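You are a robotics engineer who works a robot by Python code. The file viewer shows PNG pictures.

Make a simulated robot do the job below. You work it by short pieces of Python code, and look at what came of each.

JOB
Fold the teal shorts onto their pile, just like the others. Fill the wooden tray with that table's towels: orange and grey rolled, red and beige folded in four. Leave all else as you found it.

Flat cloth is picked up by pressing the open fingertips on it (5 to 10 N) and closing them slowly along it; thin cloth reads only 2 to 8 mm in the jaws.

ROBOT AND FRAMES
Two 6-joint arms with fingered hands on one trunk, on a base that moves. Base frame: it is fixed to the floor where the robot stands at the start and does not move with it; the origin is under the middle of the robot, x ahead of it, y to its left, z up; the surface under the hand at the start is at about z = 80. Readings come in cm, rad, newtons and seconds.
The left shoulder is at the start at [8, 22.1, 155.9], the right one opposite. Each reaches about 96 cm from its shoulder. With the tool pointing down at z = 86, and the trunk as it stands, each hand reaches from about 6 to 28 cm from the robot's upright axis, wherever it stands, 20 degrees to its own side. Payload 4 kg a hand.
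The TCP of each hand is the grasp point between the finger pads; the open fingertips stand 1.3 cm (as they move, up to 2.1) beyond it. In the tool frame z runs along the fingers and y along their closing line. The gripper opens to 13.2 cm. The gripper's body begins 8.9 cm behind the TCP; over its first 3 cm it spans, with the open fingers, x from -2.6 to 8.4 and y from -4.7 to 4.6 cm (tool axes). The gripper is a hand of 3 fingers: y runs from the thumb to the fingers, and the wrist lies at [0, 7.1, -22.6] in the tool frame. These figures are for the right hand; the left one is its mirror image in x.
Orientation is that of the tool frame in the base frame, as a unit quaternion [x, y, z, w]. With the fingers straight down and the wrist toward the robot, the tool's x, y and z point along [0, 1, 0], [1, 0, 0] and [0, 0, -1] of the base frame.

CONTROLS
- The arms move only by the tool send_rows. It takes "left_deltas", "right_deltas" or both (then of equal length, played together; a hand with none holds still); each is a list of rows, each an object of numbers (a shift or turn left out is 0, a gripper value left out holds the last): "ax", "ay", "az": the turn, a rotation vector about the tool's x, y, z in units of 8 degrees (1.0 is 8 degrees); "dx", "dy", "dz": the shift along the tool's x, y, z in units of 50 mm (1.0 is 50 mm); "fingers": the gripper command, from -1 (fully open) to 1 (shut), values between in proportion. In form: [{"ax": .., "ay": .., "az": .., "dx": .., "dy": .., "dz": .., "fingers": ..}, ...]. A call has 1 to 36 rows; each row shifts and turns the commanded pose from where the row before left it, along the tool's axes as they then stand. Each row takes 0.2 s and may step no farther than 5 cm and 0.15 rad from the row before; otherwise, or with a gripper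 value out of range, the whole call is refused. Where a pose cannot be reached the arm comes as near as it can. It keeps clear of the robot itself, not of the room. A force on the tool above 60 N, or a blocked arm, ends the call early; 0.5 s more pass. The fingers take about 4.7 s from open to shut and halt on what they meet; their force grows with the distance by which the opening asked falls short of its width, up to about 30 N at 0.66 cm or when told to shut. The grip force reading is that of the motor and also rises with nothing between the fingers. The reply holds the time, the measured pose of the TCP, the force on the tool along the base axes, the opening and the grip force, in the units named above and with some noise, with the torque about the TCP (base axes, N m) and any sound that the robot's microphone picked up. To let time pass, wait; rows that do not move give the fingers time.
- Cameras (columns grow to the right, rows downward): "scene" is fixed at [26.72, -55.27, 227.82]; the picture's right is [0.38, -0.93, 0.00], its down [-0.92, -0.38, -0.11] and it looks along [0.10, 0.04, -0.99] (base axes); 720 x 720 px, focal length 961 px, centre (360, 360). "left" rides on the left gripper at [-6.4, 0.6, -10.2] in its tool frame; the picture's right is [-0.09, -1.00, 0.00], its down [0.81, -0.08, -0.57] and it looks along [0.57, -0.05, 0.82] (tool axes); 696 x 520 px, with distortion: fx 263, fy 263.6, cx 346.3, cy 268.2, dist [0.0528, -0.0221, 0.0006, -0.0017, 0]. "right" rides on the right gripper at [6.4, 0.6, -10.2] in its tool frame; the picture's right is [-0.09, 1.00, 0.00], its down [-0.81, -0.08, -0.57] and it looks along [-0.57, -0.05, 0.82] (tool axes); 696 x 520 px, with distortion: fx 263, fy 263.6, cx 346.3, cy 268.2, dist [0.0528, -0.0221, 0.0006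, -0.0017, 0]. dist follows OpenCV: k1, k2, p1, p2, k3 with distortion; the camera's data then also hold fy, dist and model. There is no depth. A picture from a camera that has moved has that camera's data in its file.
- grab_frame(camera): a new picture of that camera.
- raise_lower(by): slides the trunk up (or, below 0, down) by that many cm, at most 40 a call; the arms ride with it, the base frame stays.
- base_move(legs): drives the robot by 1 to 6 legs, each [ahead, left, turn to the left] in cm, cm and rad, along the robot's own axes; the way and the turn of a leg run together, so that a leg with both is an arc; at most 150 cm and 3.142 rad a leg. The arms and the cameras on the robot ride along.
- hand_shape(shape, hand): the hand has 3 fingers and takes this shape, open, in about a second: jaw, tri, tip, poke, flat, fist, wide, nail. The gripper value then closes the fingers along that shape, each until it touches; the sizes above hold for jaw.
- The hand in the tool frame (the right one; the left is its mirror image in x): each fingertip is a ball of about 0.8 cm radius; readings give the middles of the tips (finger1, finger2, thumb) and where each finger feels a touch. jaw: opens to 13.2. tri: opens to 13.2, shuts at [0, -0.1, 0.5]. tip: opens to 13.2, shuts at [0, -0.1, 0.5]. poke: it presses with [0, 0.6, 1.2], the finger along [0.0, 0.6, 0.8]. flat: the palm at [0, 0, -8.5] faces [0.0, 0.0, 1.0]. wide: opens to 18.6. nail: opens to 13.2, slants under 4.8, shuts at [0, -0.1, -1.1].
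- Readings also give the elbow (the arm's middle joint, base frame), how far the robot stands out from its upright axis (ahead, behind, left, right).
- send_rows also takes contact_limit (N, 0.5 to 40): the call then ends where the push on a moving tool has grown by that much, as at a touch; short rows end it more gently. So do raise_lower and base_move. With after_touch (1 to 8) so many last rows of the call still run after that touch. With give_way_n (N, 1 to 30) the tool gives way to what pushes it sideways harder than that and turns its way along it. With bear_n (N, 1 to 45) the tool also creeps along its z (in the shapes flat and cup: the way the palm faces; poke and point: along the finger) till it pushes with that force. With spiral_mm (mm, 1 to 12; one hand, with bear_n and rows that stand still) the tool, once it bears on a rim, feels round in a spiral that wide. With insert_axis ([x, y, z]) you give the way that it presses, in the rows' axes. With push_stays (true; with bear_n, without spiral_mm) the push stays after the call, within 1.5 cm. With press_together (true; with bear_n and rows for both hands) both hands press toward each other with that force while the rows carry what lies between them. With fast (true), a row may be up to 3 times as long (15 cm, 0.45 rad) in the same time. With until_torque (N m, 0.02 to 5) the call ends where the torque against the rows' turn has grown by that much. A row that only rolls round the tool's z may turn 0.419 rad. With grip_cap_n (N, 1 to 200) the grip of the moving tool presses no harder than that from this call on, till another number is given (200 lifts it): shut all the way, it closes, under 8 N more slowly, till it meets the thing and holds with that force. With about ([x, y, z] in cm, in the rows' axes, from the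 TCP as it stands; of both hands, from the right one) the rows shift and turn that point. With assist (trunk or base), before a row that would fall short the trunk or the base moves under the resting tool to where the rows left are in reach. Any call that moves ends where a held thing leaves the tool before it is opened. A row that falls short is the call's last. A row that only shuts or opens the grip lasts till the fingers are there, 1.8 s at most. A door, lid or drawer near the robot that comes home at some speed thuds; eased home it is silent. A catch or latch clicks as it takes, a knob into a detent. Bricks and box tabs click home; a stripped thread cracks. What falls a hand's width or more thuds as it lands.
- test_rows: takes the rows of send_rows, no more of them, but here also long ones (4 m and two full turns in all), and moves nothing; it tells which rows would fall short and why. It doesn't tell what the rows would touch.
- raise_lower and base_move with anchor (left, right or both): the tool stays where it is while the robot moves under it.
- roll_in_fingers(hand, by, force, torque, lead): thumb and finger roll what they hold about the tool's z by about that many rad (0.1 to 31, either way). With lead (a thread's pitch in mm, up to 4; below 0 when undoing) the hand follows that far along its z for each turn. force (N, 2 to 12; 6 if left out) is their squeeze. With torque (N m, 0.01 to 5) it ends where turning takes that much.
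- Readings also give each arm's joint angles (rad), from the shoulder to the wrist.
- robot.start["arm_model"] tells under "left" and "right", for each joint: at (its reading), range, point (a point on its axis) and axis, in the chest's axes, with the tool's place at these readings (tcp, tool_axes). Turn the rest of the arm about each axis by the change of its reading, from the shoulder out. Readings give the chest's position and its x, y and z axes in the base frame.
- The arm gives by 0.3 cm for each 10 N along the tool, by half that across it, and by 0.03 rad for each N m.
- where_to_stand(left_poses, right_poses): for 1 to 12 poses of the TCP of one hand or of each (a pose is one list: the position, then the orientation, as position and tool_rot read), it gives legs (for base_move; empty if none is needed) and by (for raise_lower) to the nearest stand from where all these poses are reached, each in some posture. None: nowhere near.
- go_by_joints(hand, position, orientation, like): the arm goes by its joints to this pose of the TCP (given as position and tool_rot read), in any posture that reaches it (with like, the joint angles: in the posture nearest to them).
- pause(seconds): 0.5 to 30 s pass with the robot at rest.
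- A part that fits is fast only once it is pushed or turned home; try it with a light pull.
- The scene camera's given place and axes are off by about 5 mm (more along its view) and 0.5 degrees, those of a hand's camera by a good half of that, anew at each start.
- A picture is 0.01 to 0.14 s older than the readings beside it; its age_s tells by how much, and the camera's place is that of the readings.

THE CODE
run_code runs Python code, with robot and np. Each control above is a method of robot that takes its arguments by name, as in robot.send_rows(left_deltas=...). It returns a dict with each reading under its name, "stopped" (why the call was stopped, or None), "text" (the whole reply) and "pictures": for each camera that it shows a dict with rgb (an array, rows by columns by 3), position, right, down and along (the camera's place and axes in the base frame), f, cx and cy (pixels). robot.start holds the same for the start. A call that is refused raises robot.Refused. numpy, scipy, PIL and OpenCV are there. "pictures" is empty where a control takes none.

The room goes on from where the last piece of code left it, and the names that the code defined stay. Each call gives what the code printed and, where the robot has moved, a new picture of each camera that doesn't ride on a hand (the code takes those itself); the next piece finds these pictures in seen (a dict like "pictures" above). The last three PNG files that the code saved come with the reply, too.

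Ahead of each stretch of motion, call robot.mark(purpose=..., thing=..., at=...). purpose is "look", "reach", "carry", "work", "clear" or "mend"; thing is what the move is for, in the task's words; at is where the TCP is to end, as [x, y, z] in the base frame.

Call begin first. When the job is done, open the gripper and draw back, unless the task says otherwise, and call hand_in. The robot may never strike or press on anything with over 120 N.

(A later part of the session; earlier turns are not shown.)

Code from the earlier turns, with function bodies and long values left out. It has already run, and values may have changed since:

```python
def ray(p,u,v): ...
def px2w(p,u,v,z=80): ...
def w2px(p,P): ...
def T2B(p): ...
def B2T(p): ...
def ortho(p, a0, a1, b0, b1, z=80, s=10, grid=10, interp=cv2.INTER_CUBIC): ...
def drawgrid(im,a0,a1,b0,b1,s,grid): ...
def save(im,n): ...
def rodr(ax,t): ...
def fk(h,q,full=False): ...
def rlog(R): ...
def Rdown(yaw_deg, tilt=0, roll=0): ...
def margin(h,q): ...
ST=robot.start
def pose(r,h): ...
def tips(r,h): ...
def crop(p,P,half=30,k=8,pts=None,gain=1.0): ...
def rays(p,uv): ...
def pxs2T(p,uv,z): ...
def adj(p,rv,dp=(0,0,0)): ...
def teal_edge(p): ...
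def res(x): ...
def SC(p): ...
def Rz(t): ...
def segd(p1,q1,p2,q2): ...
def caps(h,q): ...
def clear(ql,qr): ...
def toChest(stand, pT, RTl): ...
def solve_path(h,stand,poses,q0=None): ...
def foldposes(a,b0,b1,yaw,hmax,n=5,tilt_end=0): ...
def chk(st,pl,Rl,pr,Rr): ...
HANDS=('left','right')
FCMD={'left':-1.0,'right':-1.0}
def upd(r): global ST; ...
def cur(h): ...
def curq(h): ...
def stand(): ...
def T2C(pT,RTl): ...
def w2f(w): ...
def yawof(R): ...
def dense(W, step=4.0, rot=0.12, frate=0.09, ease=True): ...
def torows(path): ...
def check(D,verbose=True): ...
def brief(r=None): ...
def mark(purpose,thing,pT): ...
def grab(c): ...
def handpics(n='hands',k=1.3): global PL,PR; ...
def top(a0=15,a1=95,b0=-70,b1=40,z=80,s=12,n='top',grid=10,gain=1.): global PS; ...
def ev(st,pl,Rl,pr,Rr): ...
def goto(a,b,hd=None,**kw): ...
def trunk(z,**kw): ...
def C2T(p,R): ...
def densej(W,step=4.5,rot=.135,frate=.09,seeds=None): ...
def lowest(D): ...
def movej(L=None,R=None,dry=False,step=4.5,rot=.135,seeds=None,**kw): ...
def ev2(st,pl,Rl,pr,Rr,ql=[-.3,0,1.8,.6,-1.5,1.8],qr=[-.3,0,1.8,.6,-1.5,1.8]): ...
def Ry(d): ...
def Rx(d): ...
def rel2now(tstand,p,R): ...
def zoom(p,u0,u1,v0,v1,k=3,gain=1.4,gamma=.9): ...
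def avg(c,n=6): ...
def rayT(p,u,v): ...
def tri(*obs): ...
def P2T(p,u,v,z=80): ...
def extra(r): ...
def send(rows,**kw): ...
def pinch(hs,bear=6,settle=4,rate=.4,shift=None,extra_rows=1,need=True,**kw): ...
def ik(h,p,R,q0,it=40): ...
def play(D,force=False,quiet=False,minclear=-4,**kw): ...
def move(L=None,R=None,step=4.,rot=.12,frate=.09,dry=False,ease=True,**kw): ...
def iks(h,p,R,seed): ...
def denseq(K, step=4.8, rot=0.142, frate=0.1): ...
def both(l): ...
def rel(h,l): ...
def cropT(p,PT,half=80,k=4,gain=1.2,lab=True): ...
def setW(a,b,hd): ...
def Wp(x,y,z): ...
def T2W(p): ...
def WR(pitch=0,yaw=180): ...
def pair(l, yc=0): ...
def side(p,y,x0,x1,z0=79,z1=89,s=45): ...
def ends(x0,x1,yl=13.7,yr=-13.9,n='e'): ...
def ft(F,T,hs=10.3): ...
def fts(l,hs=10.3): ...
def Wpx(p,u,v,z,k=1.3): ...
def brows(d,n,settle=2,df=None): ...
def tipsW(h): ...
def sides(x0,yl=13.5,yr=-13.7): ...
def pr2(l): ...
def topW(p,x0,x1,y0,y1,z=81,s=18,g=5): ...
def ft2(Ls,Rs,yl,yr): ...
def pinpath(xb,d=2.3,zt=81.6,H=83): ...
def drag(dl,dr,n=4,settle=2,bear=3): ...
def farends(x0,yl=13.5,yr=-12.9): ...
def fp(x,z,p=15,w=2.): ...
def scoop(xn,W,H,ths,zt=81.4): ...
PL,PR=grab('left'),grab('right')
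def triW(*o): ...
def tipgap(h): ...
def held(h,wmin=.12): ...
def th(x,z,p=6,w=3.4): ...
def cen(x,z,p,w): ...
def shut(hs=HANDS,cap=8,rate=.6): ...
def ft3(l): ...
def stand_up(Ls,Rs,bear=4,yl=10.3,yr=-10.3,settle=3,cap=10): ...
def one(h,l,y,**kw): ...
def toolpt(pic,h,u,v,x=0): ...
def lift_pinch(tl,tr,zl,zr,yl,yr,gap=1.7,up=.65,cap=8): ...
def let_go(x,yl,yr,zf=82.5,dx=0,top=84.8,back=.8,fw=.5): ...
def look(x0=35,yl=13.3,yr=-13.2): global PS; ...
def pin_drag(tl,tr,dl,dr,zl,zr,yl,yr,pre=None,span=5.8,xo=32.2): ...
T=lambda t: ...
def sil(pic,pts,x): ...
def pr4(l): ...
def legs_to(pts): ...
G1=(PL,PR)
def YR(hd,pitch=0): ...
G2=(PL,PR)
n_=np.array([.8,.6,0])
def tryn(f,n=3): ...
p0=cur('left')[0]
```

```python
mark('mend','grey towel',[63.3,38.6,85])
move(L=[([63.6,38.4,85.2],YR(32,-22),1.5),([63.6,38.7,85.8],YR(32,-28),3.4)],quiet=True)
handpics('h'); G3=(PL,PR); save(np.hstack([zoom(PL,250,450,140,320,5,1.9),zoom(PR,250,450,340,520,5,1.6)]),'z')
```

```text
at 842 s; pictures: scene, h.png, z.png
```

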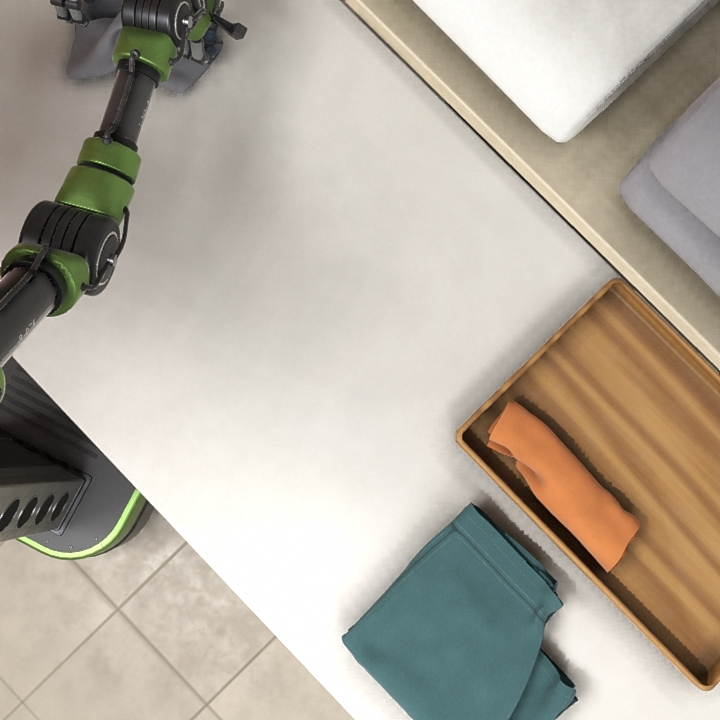

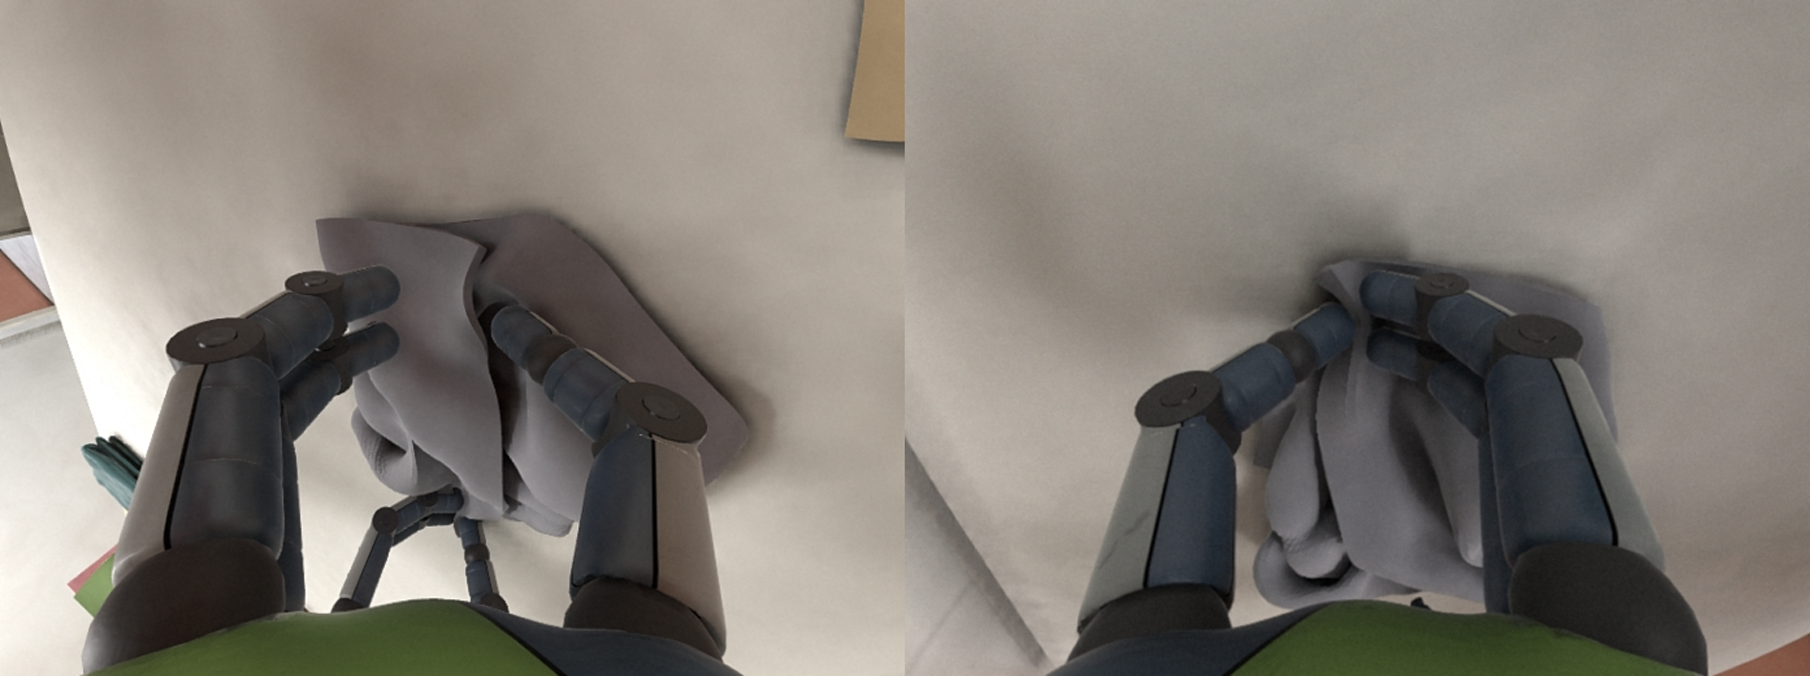

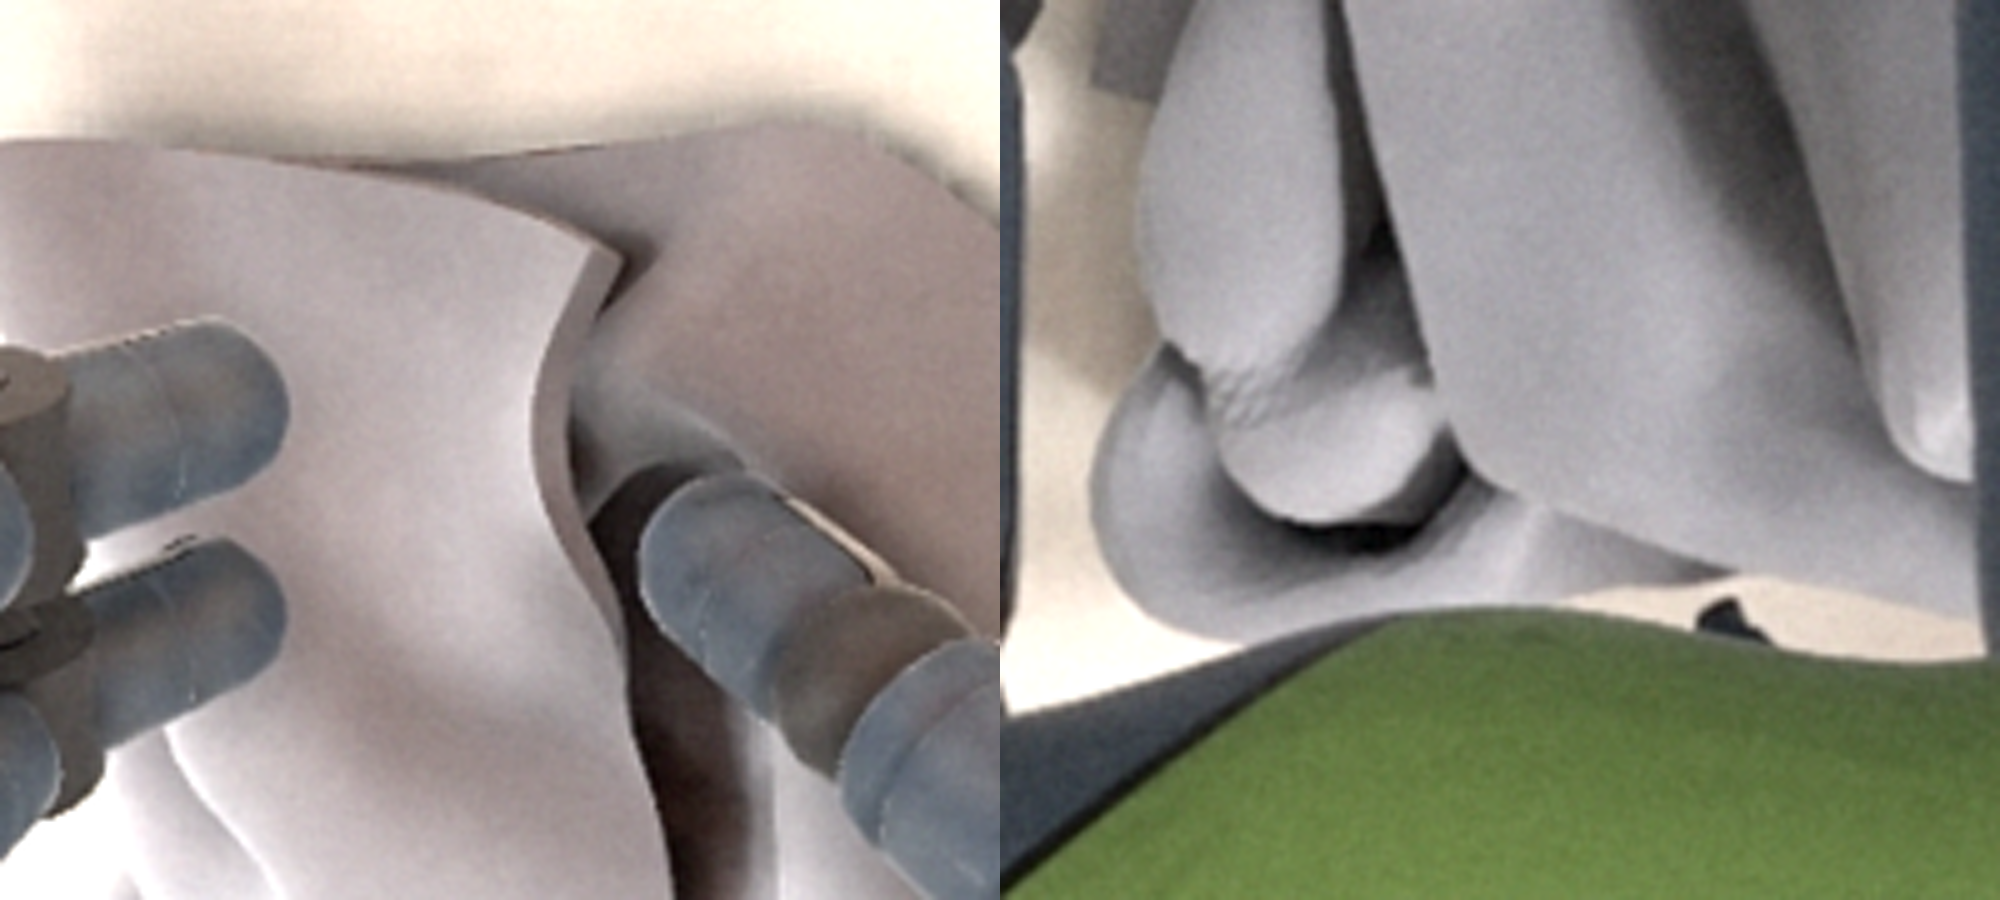

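```python
f=lambda u,v:(250+u/5,140+v/5)
for z in (81.5,82.5,83.2):
    print(z,[P2T(PL,*f(u,v),z).tolist() for u,v in ((605,255),(550,450),(625,650),(660,800),(680,470),(740,700),(755,800))])
print(np.array([cur('left')[0]+cur('left')[1]@np.array(x) for x in ST['left_fingertips']]).round(1))
save(np.hstack([ortho(G3[0],56,72,30,46,z=82.7,s=35,grid=2),ortho(G1[1],56,72,30,46,z=82.7,s=35,grid=2),ortho(G2[0],56,72,30,46,z=82.7,s=35,grid=2)]).astype(float).__mul__(1.5).clip(0,255).astype(np.uint8),'o')
```

```text
81.5 [[62.0, 39.7, 81.5], [63.0, 37.4, 81.5], [65.5, 36.1, 81.5], [67.4, 34.7, 81.5], [64.3, 38.5, 81.5], [66.9, 36.8, 81.5], [68.1, 35.9, 81.5]]
82.5 [[62.1, 40.2, 82.5], [63.1, 38.0, 82.5], [65.4, 36.8, 82.5], [67.1, 35.6, 82.5], [64.3, 39.1, 82.5], [66.7, 37.5, 82.5], [67.8, 36.7, 82.5]]
83.2 [[62.2, 40.5, 83.2], [63.1, 38.5, 83.2], [65.3, 37.4, 83.2], [66.9, 36.2, 83.2], [64.2, 39.5, 83.2], [66.5, 38.0, 83.2], [67.6, 37.2, 83.2]]
[[61.  38.4 86.5]
 [62.2 36.4 86.5]
 [65.4 39.8 84.2]]
at 842 s; pictures: o.png
```

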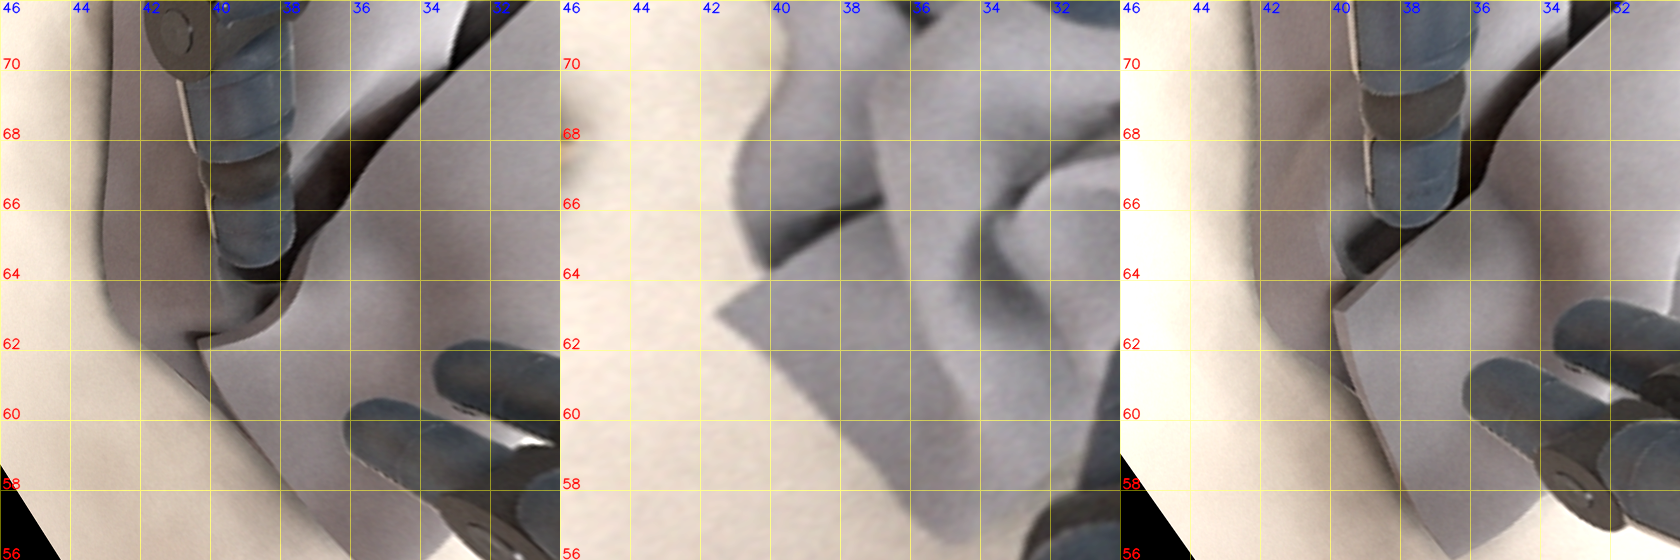

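```python
setW(64.4,37.5,38)
mark('mend','grey towel',Wp(-2,0,83))
tryn(lambda: one('left',[((-3.2,85.6),(1.35,83.3)),((-3.0,84.4),(1.35,81.85))],0,step=1.2,quiet=True))
print(tipsW('left'),ST['left_wrist_force']); handpics('h0')
tryn(lambda: one('left',[((-3.7,84.3),(-1.1,81.9))],0,step=1.,frate=.06,quiet=True))
print(tipsW('left'),ST['left_wrist_force']); handpics('h1')
```

```text
[[-2.9  1.1 84.3]
 [-2.9 -1.3 84.3]
 [ 1.6 -0.  81.8]] [1.0, -0.5, 0.7]
L [63.4 36.9 83.6] yaw -142 z [-0.42 -0.33 -0.84] w 2.11 g 0.0 F [1.5 0.  0.5] tipz [84.2 84.1 82.1]
R [74.4 23.  81.5] yaw -159 z [ 0. -0. -1.] w 1.17 g 11.7 F [-0.7 -0.1  3.8] tipz [81.2 81.2 81.4]
t 845.8 stand [  3.3  10.3  18.2 139.9] stopped: stopped in row 5 (left hand): the held thing left the tool; the commanded pose is now the measured one
  | stopped in row 5 (left hand): the held thing left the tool; the commanded pose is now the measured one
2 rows {'left': 'err 5.19@2 marg 0.27 jump 0.00 zlink 108 q [-0.21, 0.97, 0.3, -0.08, -1.11, -2.55]'} clear 7.3@0
Traceback (most recent call last):
  File "code255", line 5, in <lambda>
    tryn(lambda: one('left',[((-3.7,84.3),(-1.1,81.9))],0,step=1.,frate=.06,quiet=True))
                 ~~~^^^^^^^^^^^^^^^^^^^^^^^^^^^^^^^^^^^^^^^^^^^^^^^^^^^^^^^^^^^^^^^^^^^
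  File "code163", line 2, in one
    o=ft2(l,l,y,y); return move(**{('L' if h=='left' else 'R'):o['L']},**kw)
                           ~~~~^^^^^^^^^^^^^^^^^^^^^^^^^^^^^^^^^^^^^^^^^^^^^
  File "code50", line 19, in move
    return play(D,**kw)
  File "code50", line 9, in play
    raise RuntimeError('path not ok: '+t.split('\n')[0])
RuntimeError: path not ok: left hand would fall short: row 1, 2 (row 1: the arm is stretched; short by 0.4 cm and 0.087 rad; the last pose is in reach with the trunk moved by -10.0 cm; with assist the robot looks for a place from which the rows are in reach)
at 846 s; pictures: scene, h0.png
```

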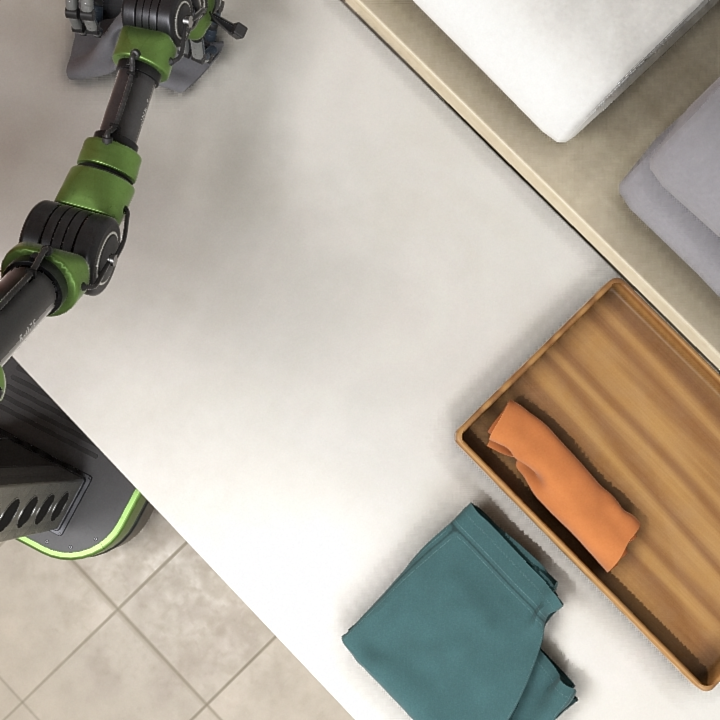

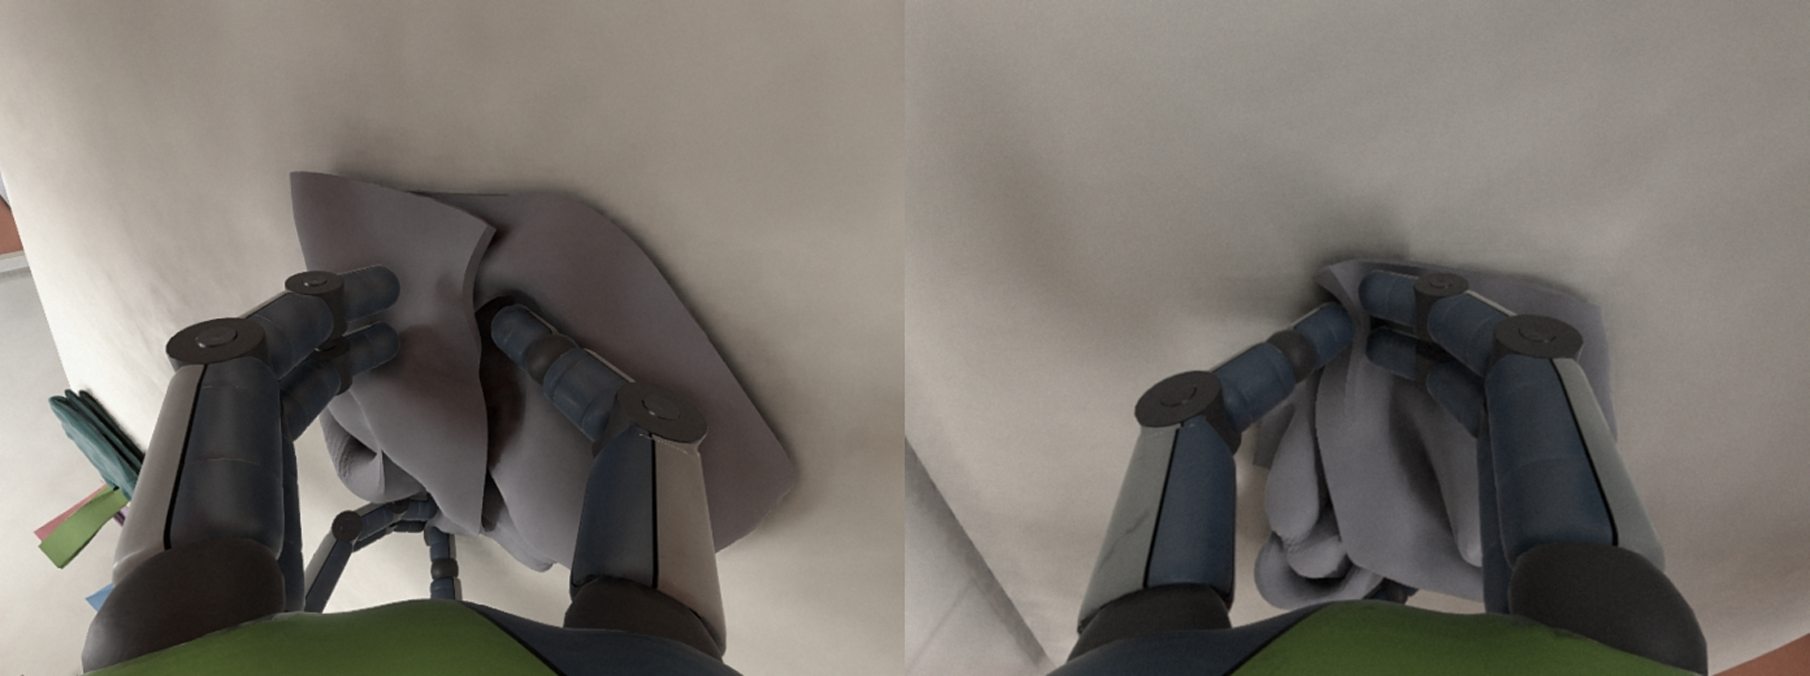

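```python
handpics('h'); save(zoom(PL,280,430,150,320,6,1.9),'z'); print(tipsW('left'),FCMD)
```

```text
[[-2.9  1.3 84.2]
 [-2.9 -1.  84.1]
 [ 0.3  0.1 82.1]] {'left': 0.6803030303030303, 'right': 1.0}
at 846 s; pictures: h.png, z.png
```

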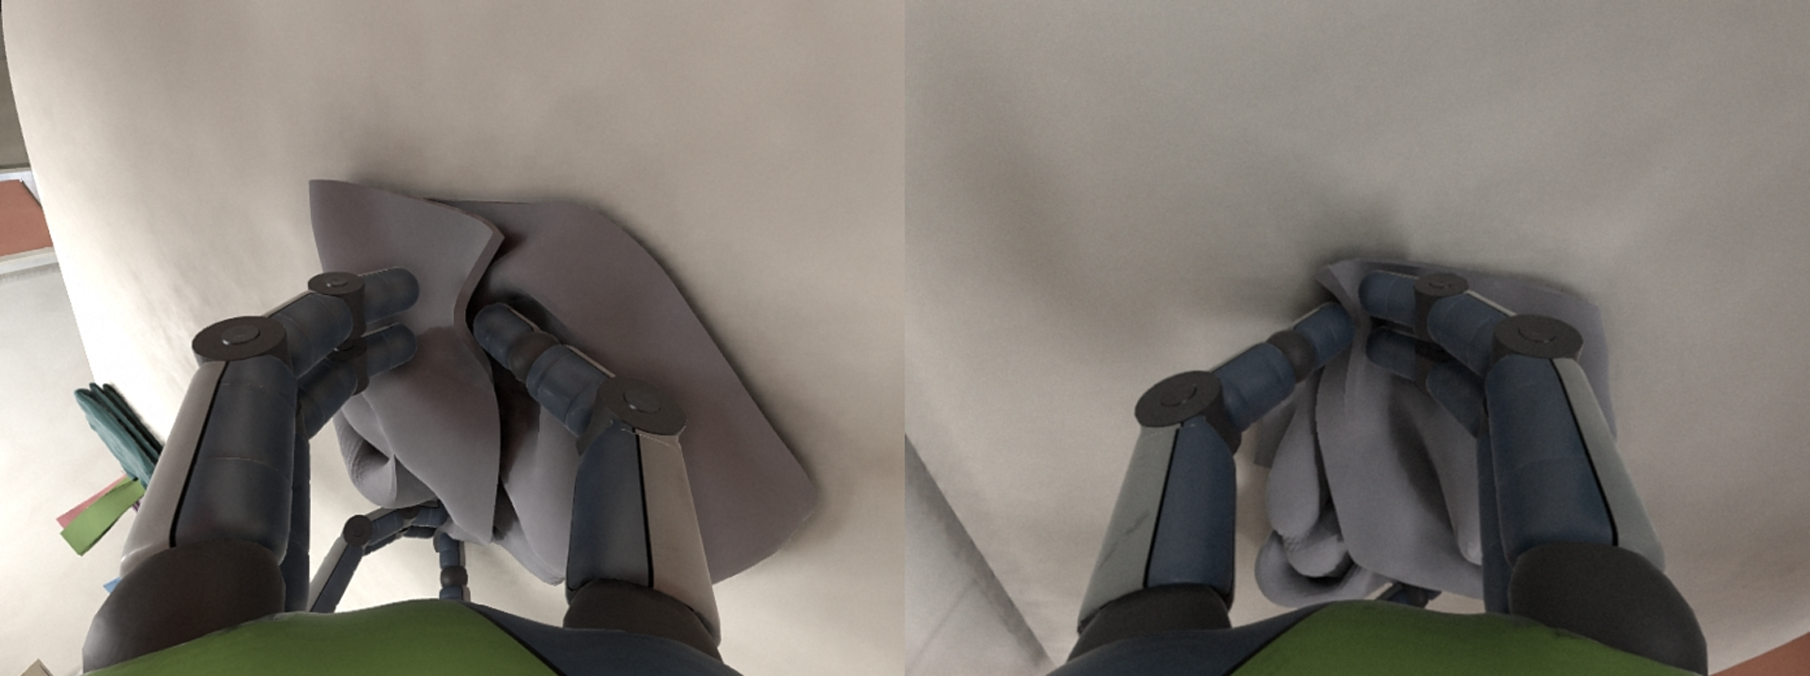

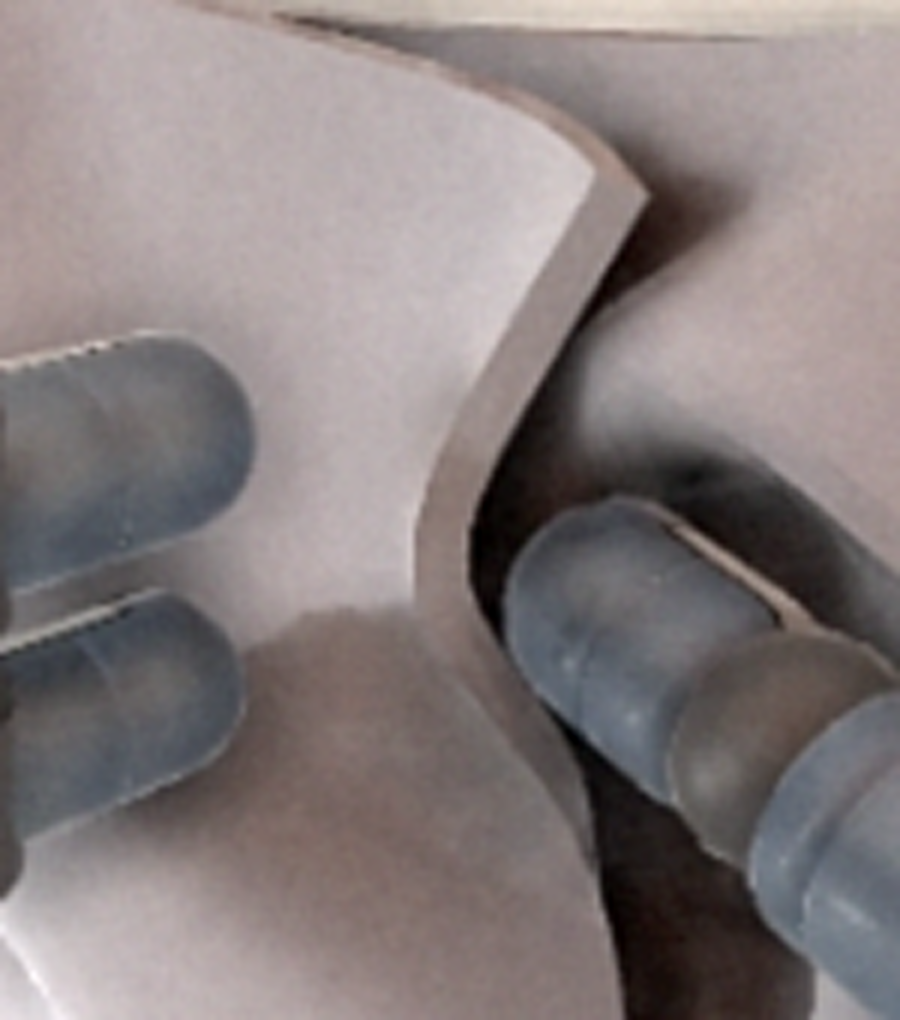

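```python
tryn(lambda: one('left',[((-3.6,83.3),(0.2,81.55))],0,step=1.,frate=.06,quiet=True))
print(tipsW('left'),ST['left_wrist_force']); handpics('h0'); z0=zoom(PL,280,430,150,320,5,1.9)
tryn(lambda: one('left',[((-3.3,82.8),(-.9,81.6))],0,step=1.,frate=.05,quiet=True))
print(tipsW('left'),ST['left_wrist_force']); handpics('h1'); save(np.hstack([z0,zoom(PL,280,430,150,320,5,1.9)]),'z')
```

```text
[[-3.8  1.3 83.4]
 [-3.8 -1.1 83.4]
 [ 0.2  0.1 81.7]] [1.8, -0.2, 0.6]
[[-2.9  1.2 82.8]
 [-3.1 -1.1 82.7]
 [-1.2  0.  82.1]] [1.1, -0.3, 1.8]
at 849 s; pictures: scene, h0.png, h1.png, z.png
```

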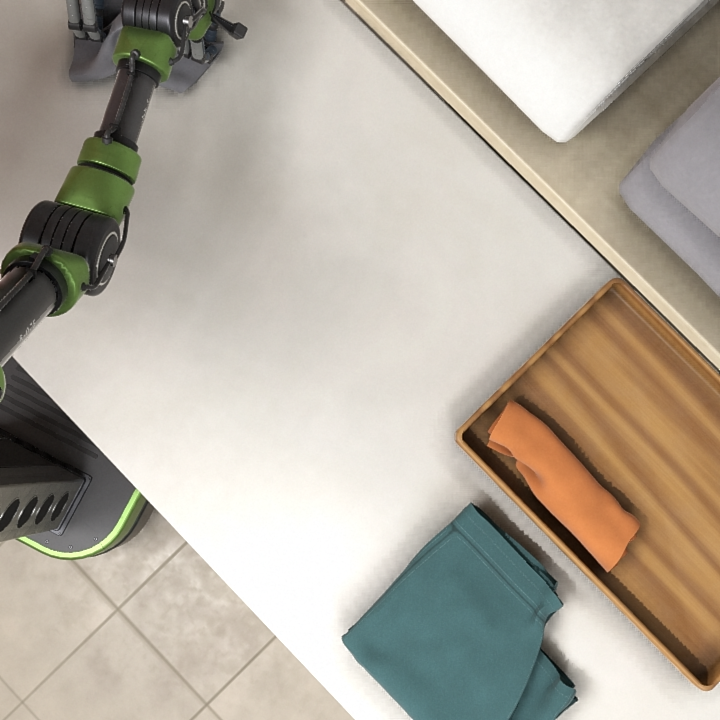

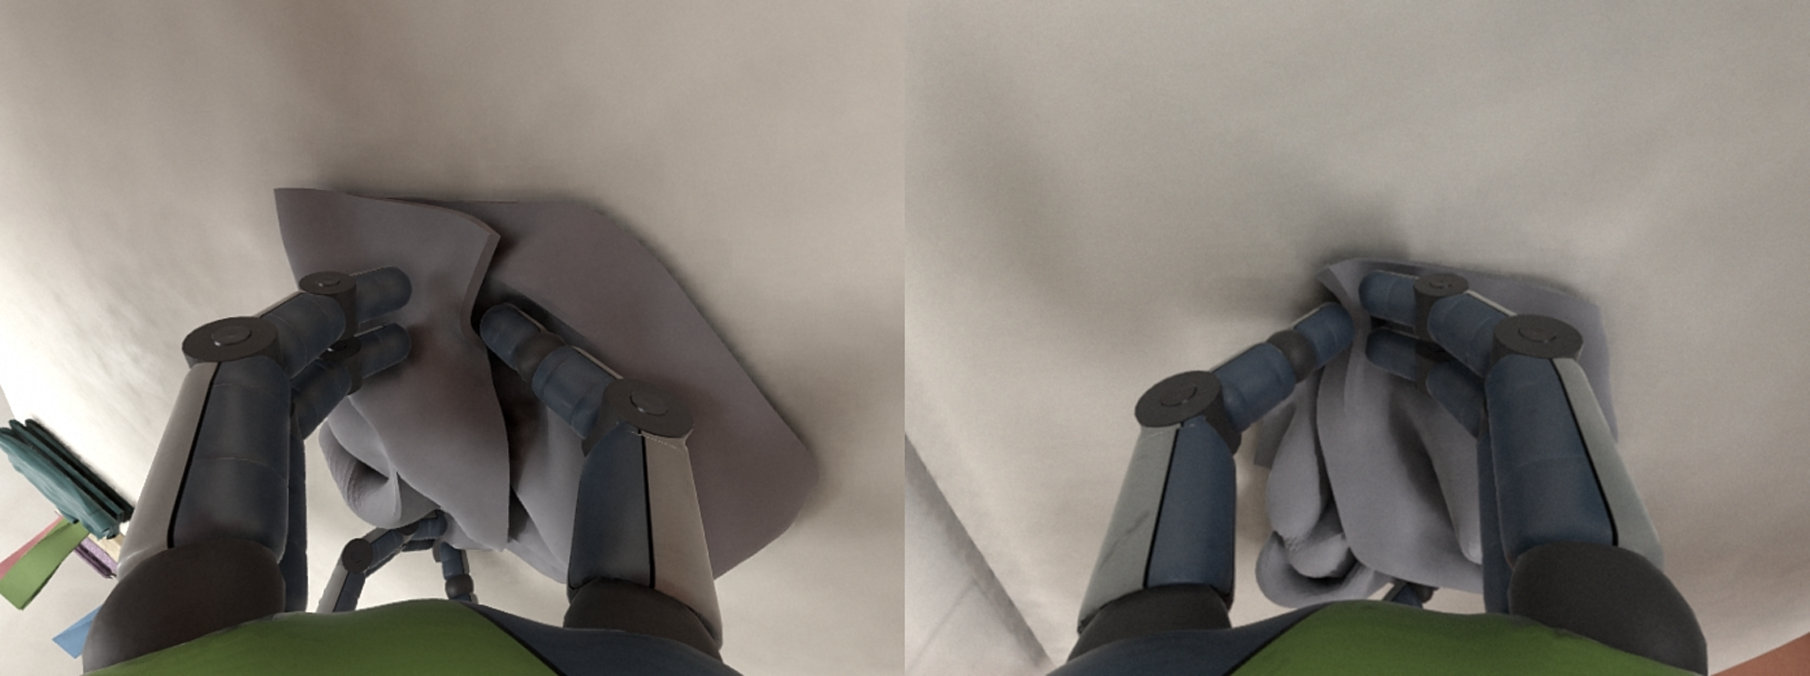

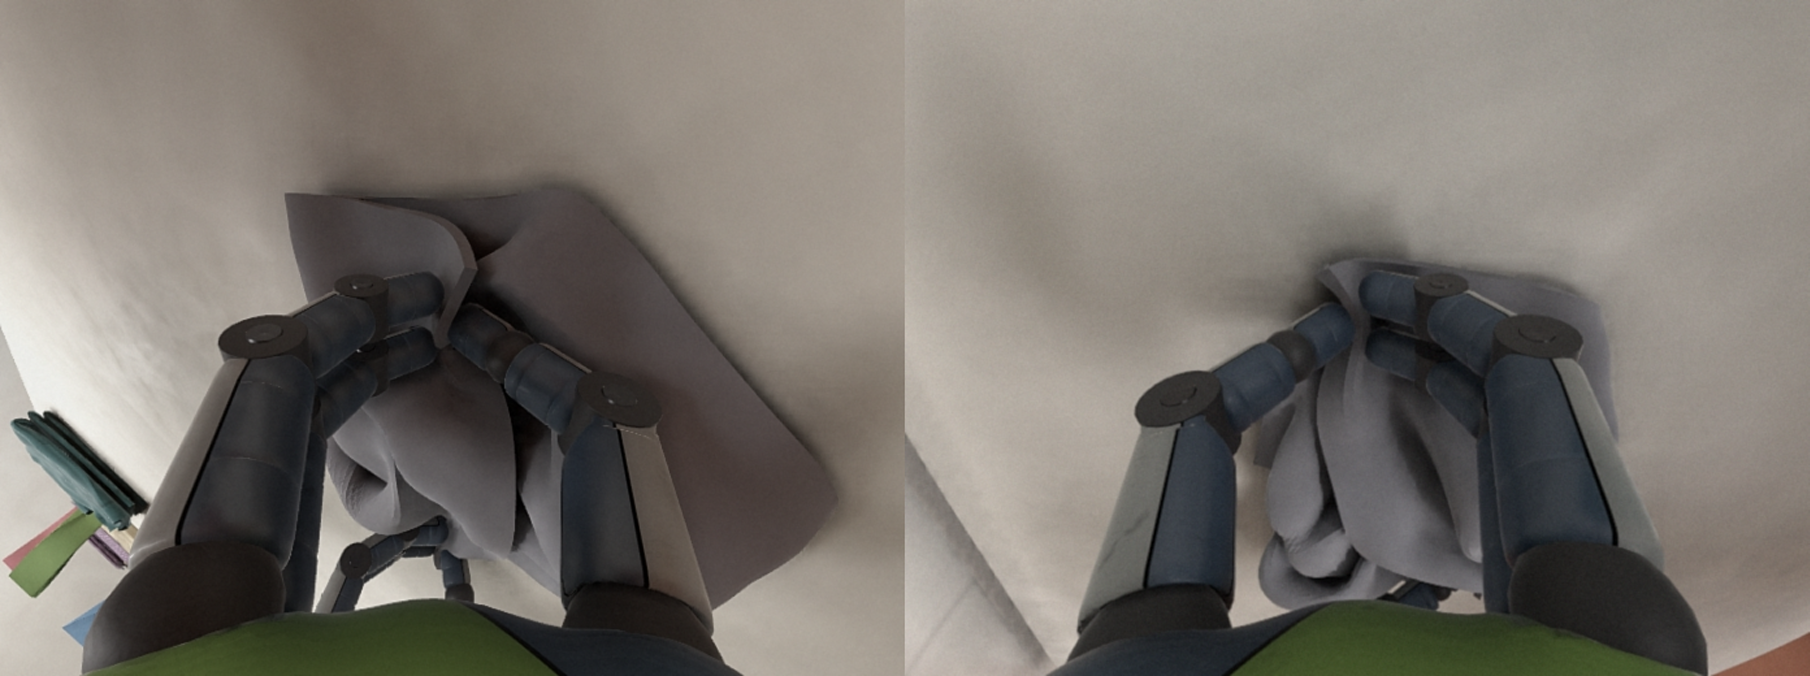

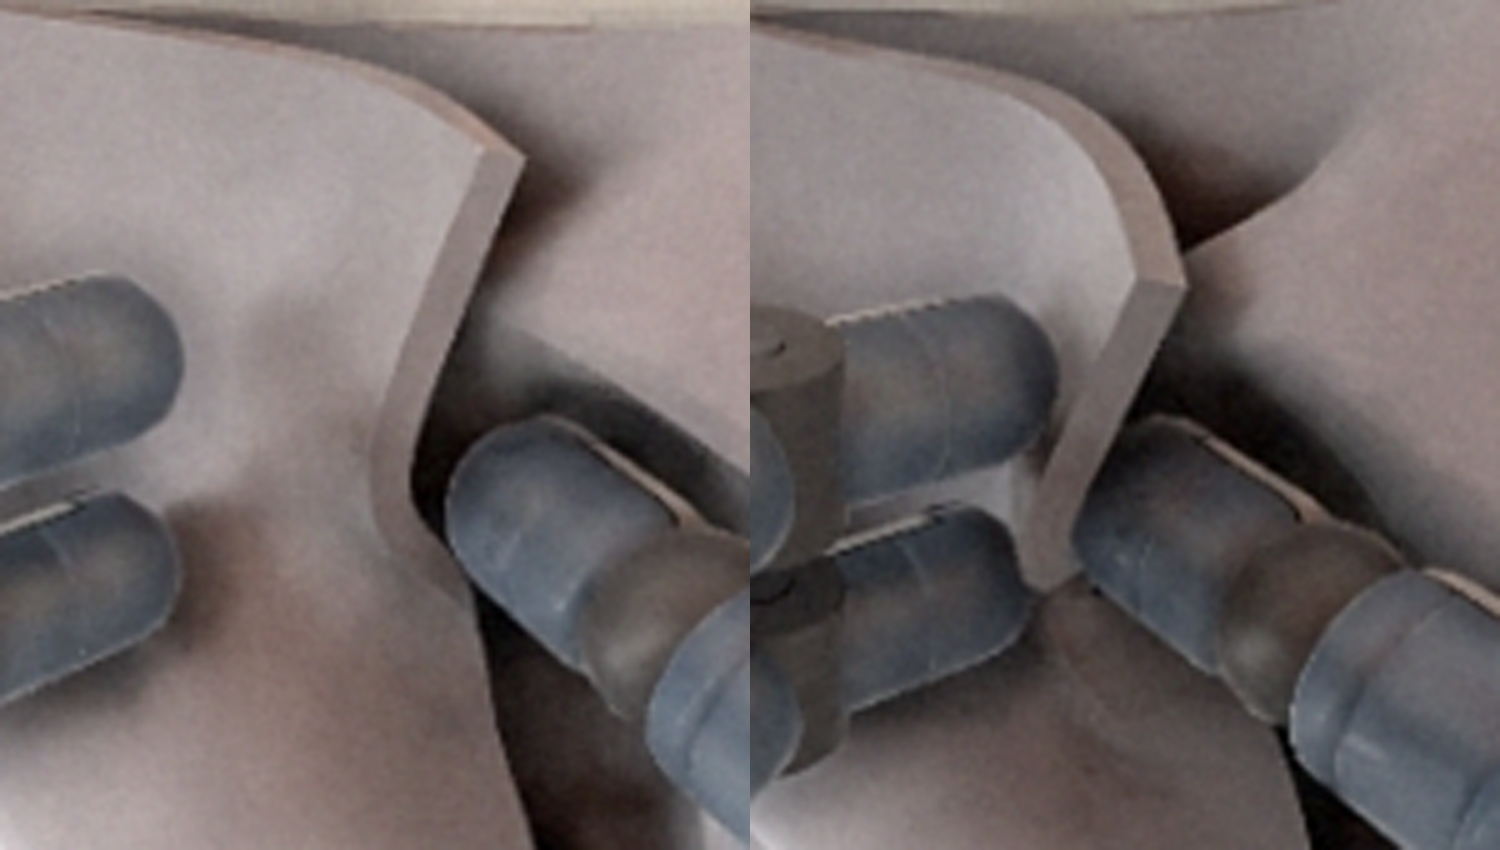

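```python
tryn(lambda: shut(['left'],cap=12))
held('left'); held('right')
mark('carry','grey towel',[62,36,92])
pl,pr=cur('left')[0],cur('right')[0]
move(L=[(pl+[-.3,0,3],YR(34,-15)),(pl+[-1.5,0,9],YR(28,-3))],R=[(pr+[-.5,-.5,3],YR(21,0)),(pr+[-4,-3,10],YR(20,5))],step=2.5)
print([tipgap(h) for h in HANDS], np.linalg.norm(cur('left')[0]-cur('right')[0])); handpics('h')
```

```text
L [62.9 36.3 82.6] yaw -142 z [-0.35 -0.28 -0.89] w 0.7 g 11.7 F [0.9 0.1 1.5] tipz [82.6 82.6 82. ]
R [74.4 23.  81.5] yaw -159 z [ 0. -0. -1.] w 1.17 g 11.8 F [-0.5 -0.1  3. ] tipz [81.2 81.2 81.4]
t 850.7 stand [  3.3  10.3  18.2 139.9] stopped: None
[1.77]
8 rows {'left': 'err 0.01@8 marg 0.34 jump 0.18 zlink 106 q [-0.33, 0.41, 1.5, -0.3, -1.33, -2.66]', 'right': 'err 0.01@8 marg 0.04 jump 0.12 zlink 104 q [-0.2, 0.36, 1.54, -0.13, -1.12, -2.96]'} clear 3.9@3
L [61.3 36.3 91.6] yaw -152 z [-0.05 -0.03 -1.  ] w 0.59 g 12.1 F [ 1.4  0.1 -0.6] tipz [91.2 91.3 91.4]
R [70.4 20.  91.5] yaw -160 z [ 0.09  0.03 -1.  ] w 1.17 g 12.3 F [-0.7 -0.1  1.2] tipz [91.1 91.1 91.4]
t 852.8 stand [  3.3  10.3  18.2 139.9] stopped: None
[1.685, 1.8250000000000002] 18.613554201172864
at 853 s; pictures: scene, h.png
```

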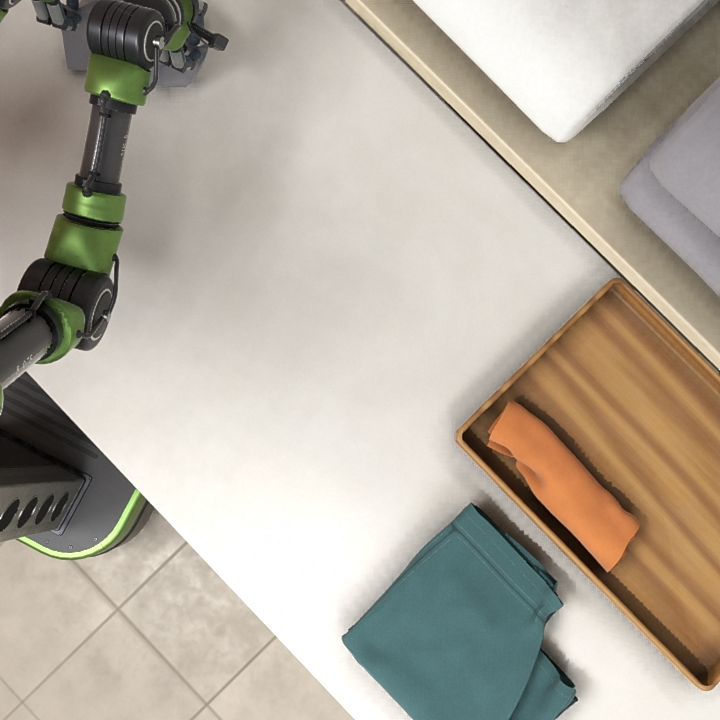

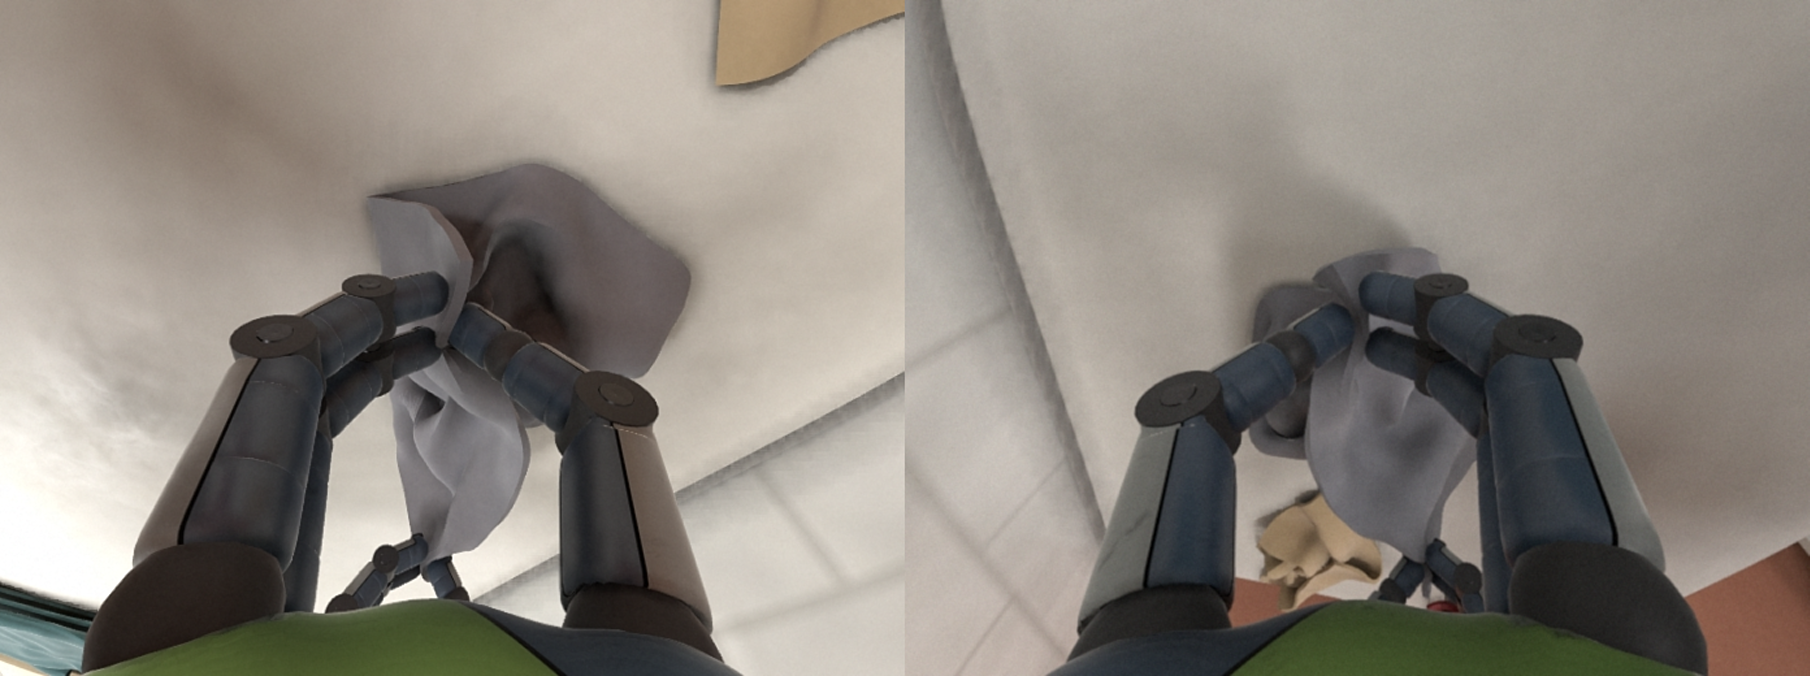

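```python
s=stand(); setW(*s[:3]); print(T2W(cur('left')[0]),T2W(cur('right')[0]))
mark('carry','grey towel',Wp(70,-10.4,129))
move(**pair([(63,104,30,10.1),(68,121,55,10.4),(70,129,62,10.4)]))
print([tipgap(h) for h in HANDS]); handpics('h')
```

```text
[63.24171118  6.50038203 91.64      ] [ 66.758734   -11.77748848  91.52      ]
14 rows {'left': 'err 0.00@0 marg 0.08 jump 0.12 zlink 103 q [-0.3, 0.4, 2.16, -0.4, -0.81, -2.92]', 'right': 'err 0.00@0 marg 0.05 jump 0.11 zlink 103 q [-0.3, 0.4, 2.16, -0.41, -0.81, -2.92]'} clear 4.6@0
L [ 66.4  42.  129. ] yaw -162 z [ 0.84  0.27 -0.46] w 0.47 g 12.1 F [-1.3  1.  -3.8] tipz [128.3 128.2 129.8]
R [ 73.   22.4 129. ] yaw -162 z [ 0.84  0.28 -0.47] w 0.9 g 11.6 F [-1.9 -0.6  3.3] tipz [128.2 128.1 129.7]
t 856.6 stand [  3.3  10.3  18.2 139.9] stopped: None
[1.645, 1.855]
at 857 s; pictures: scene, h.png
```

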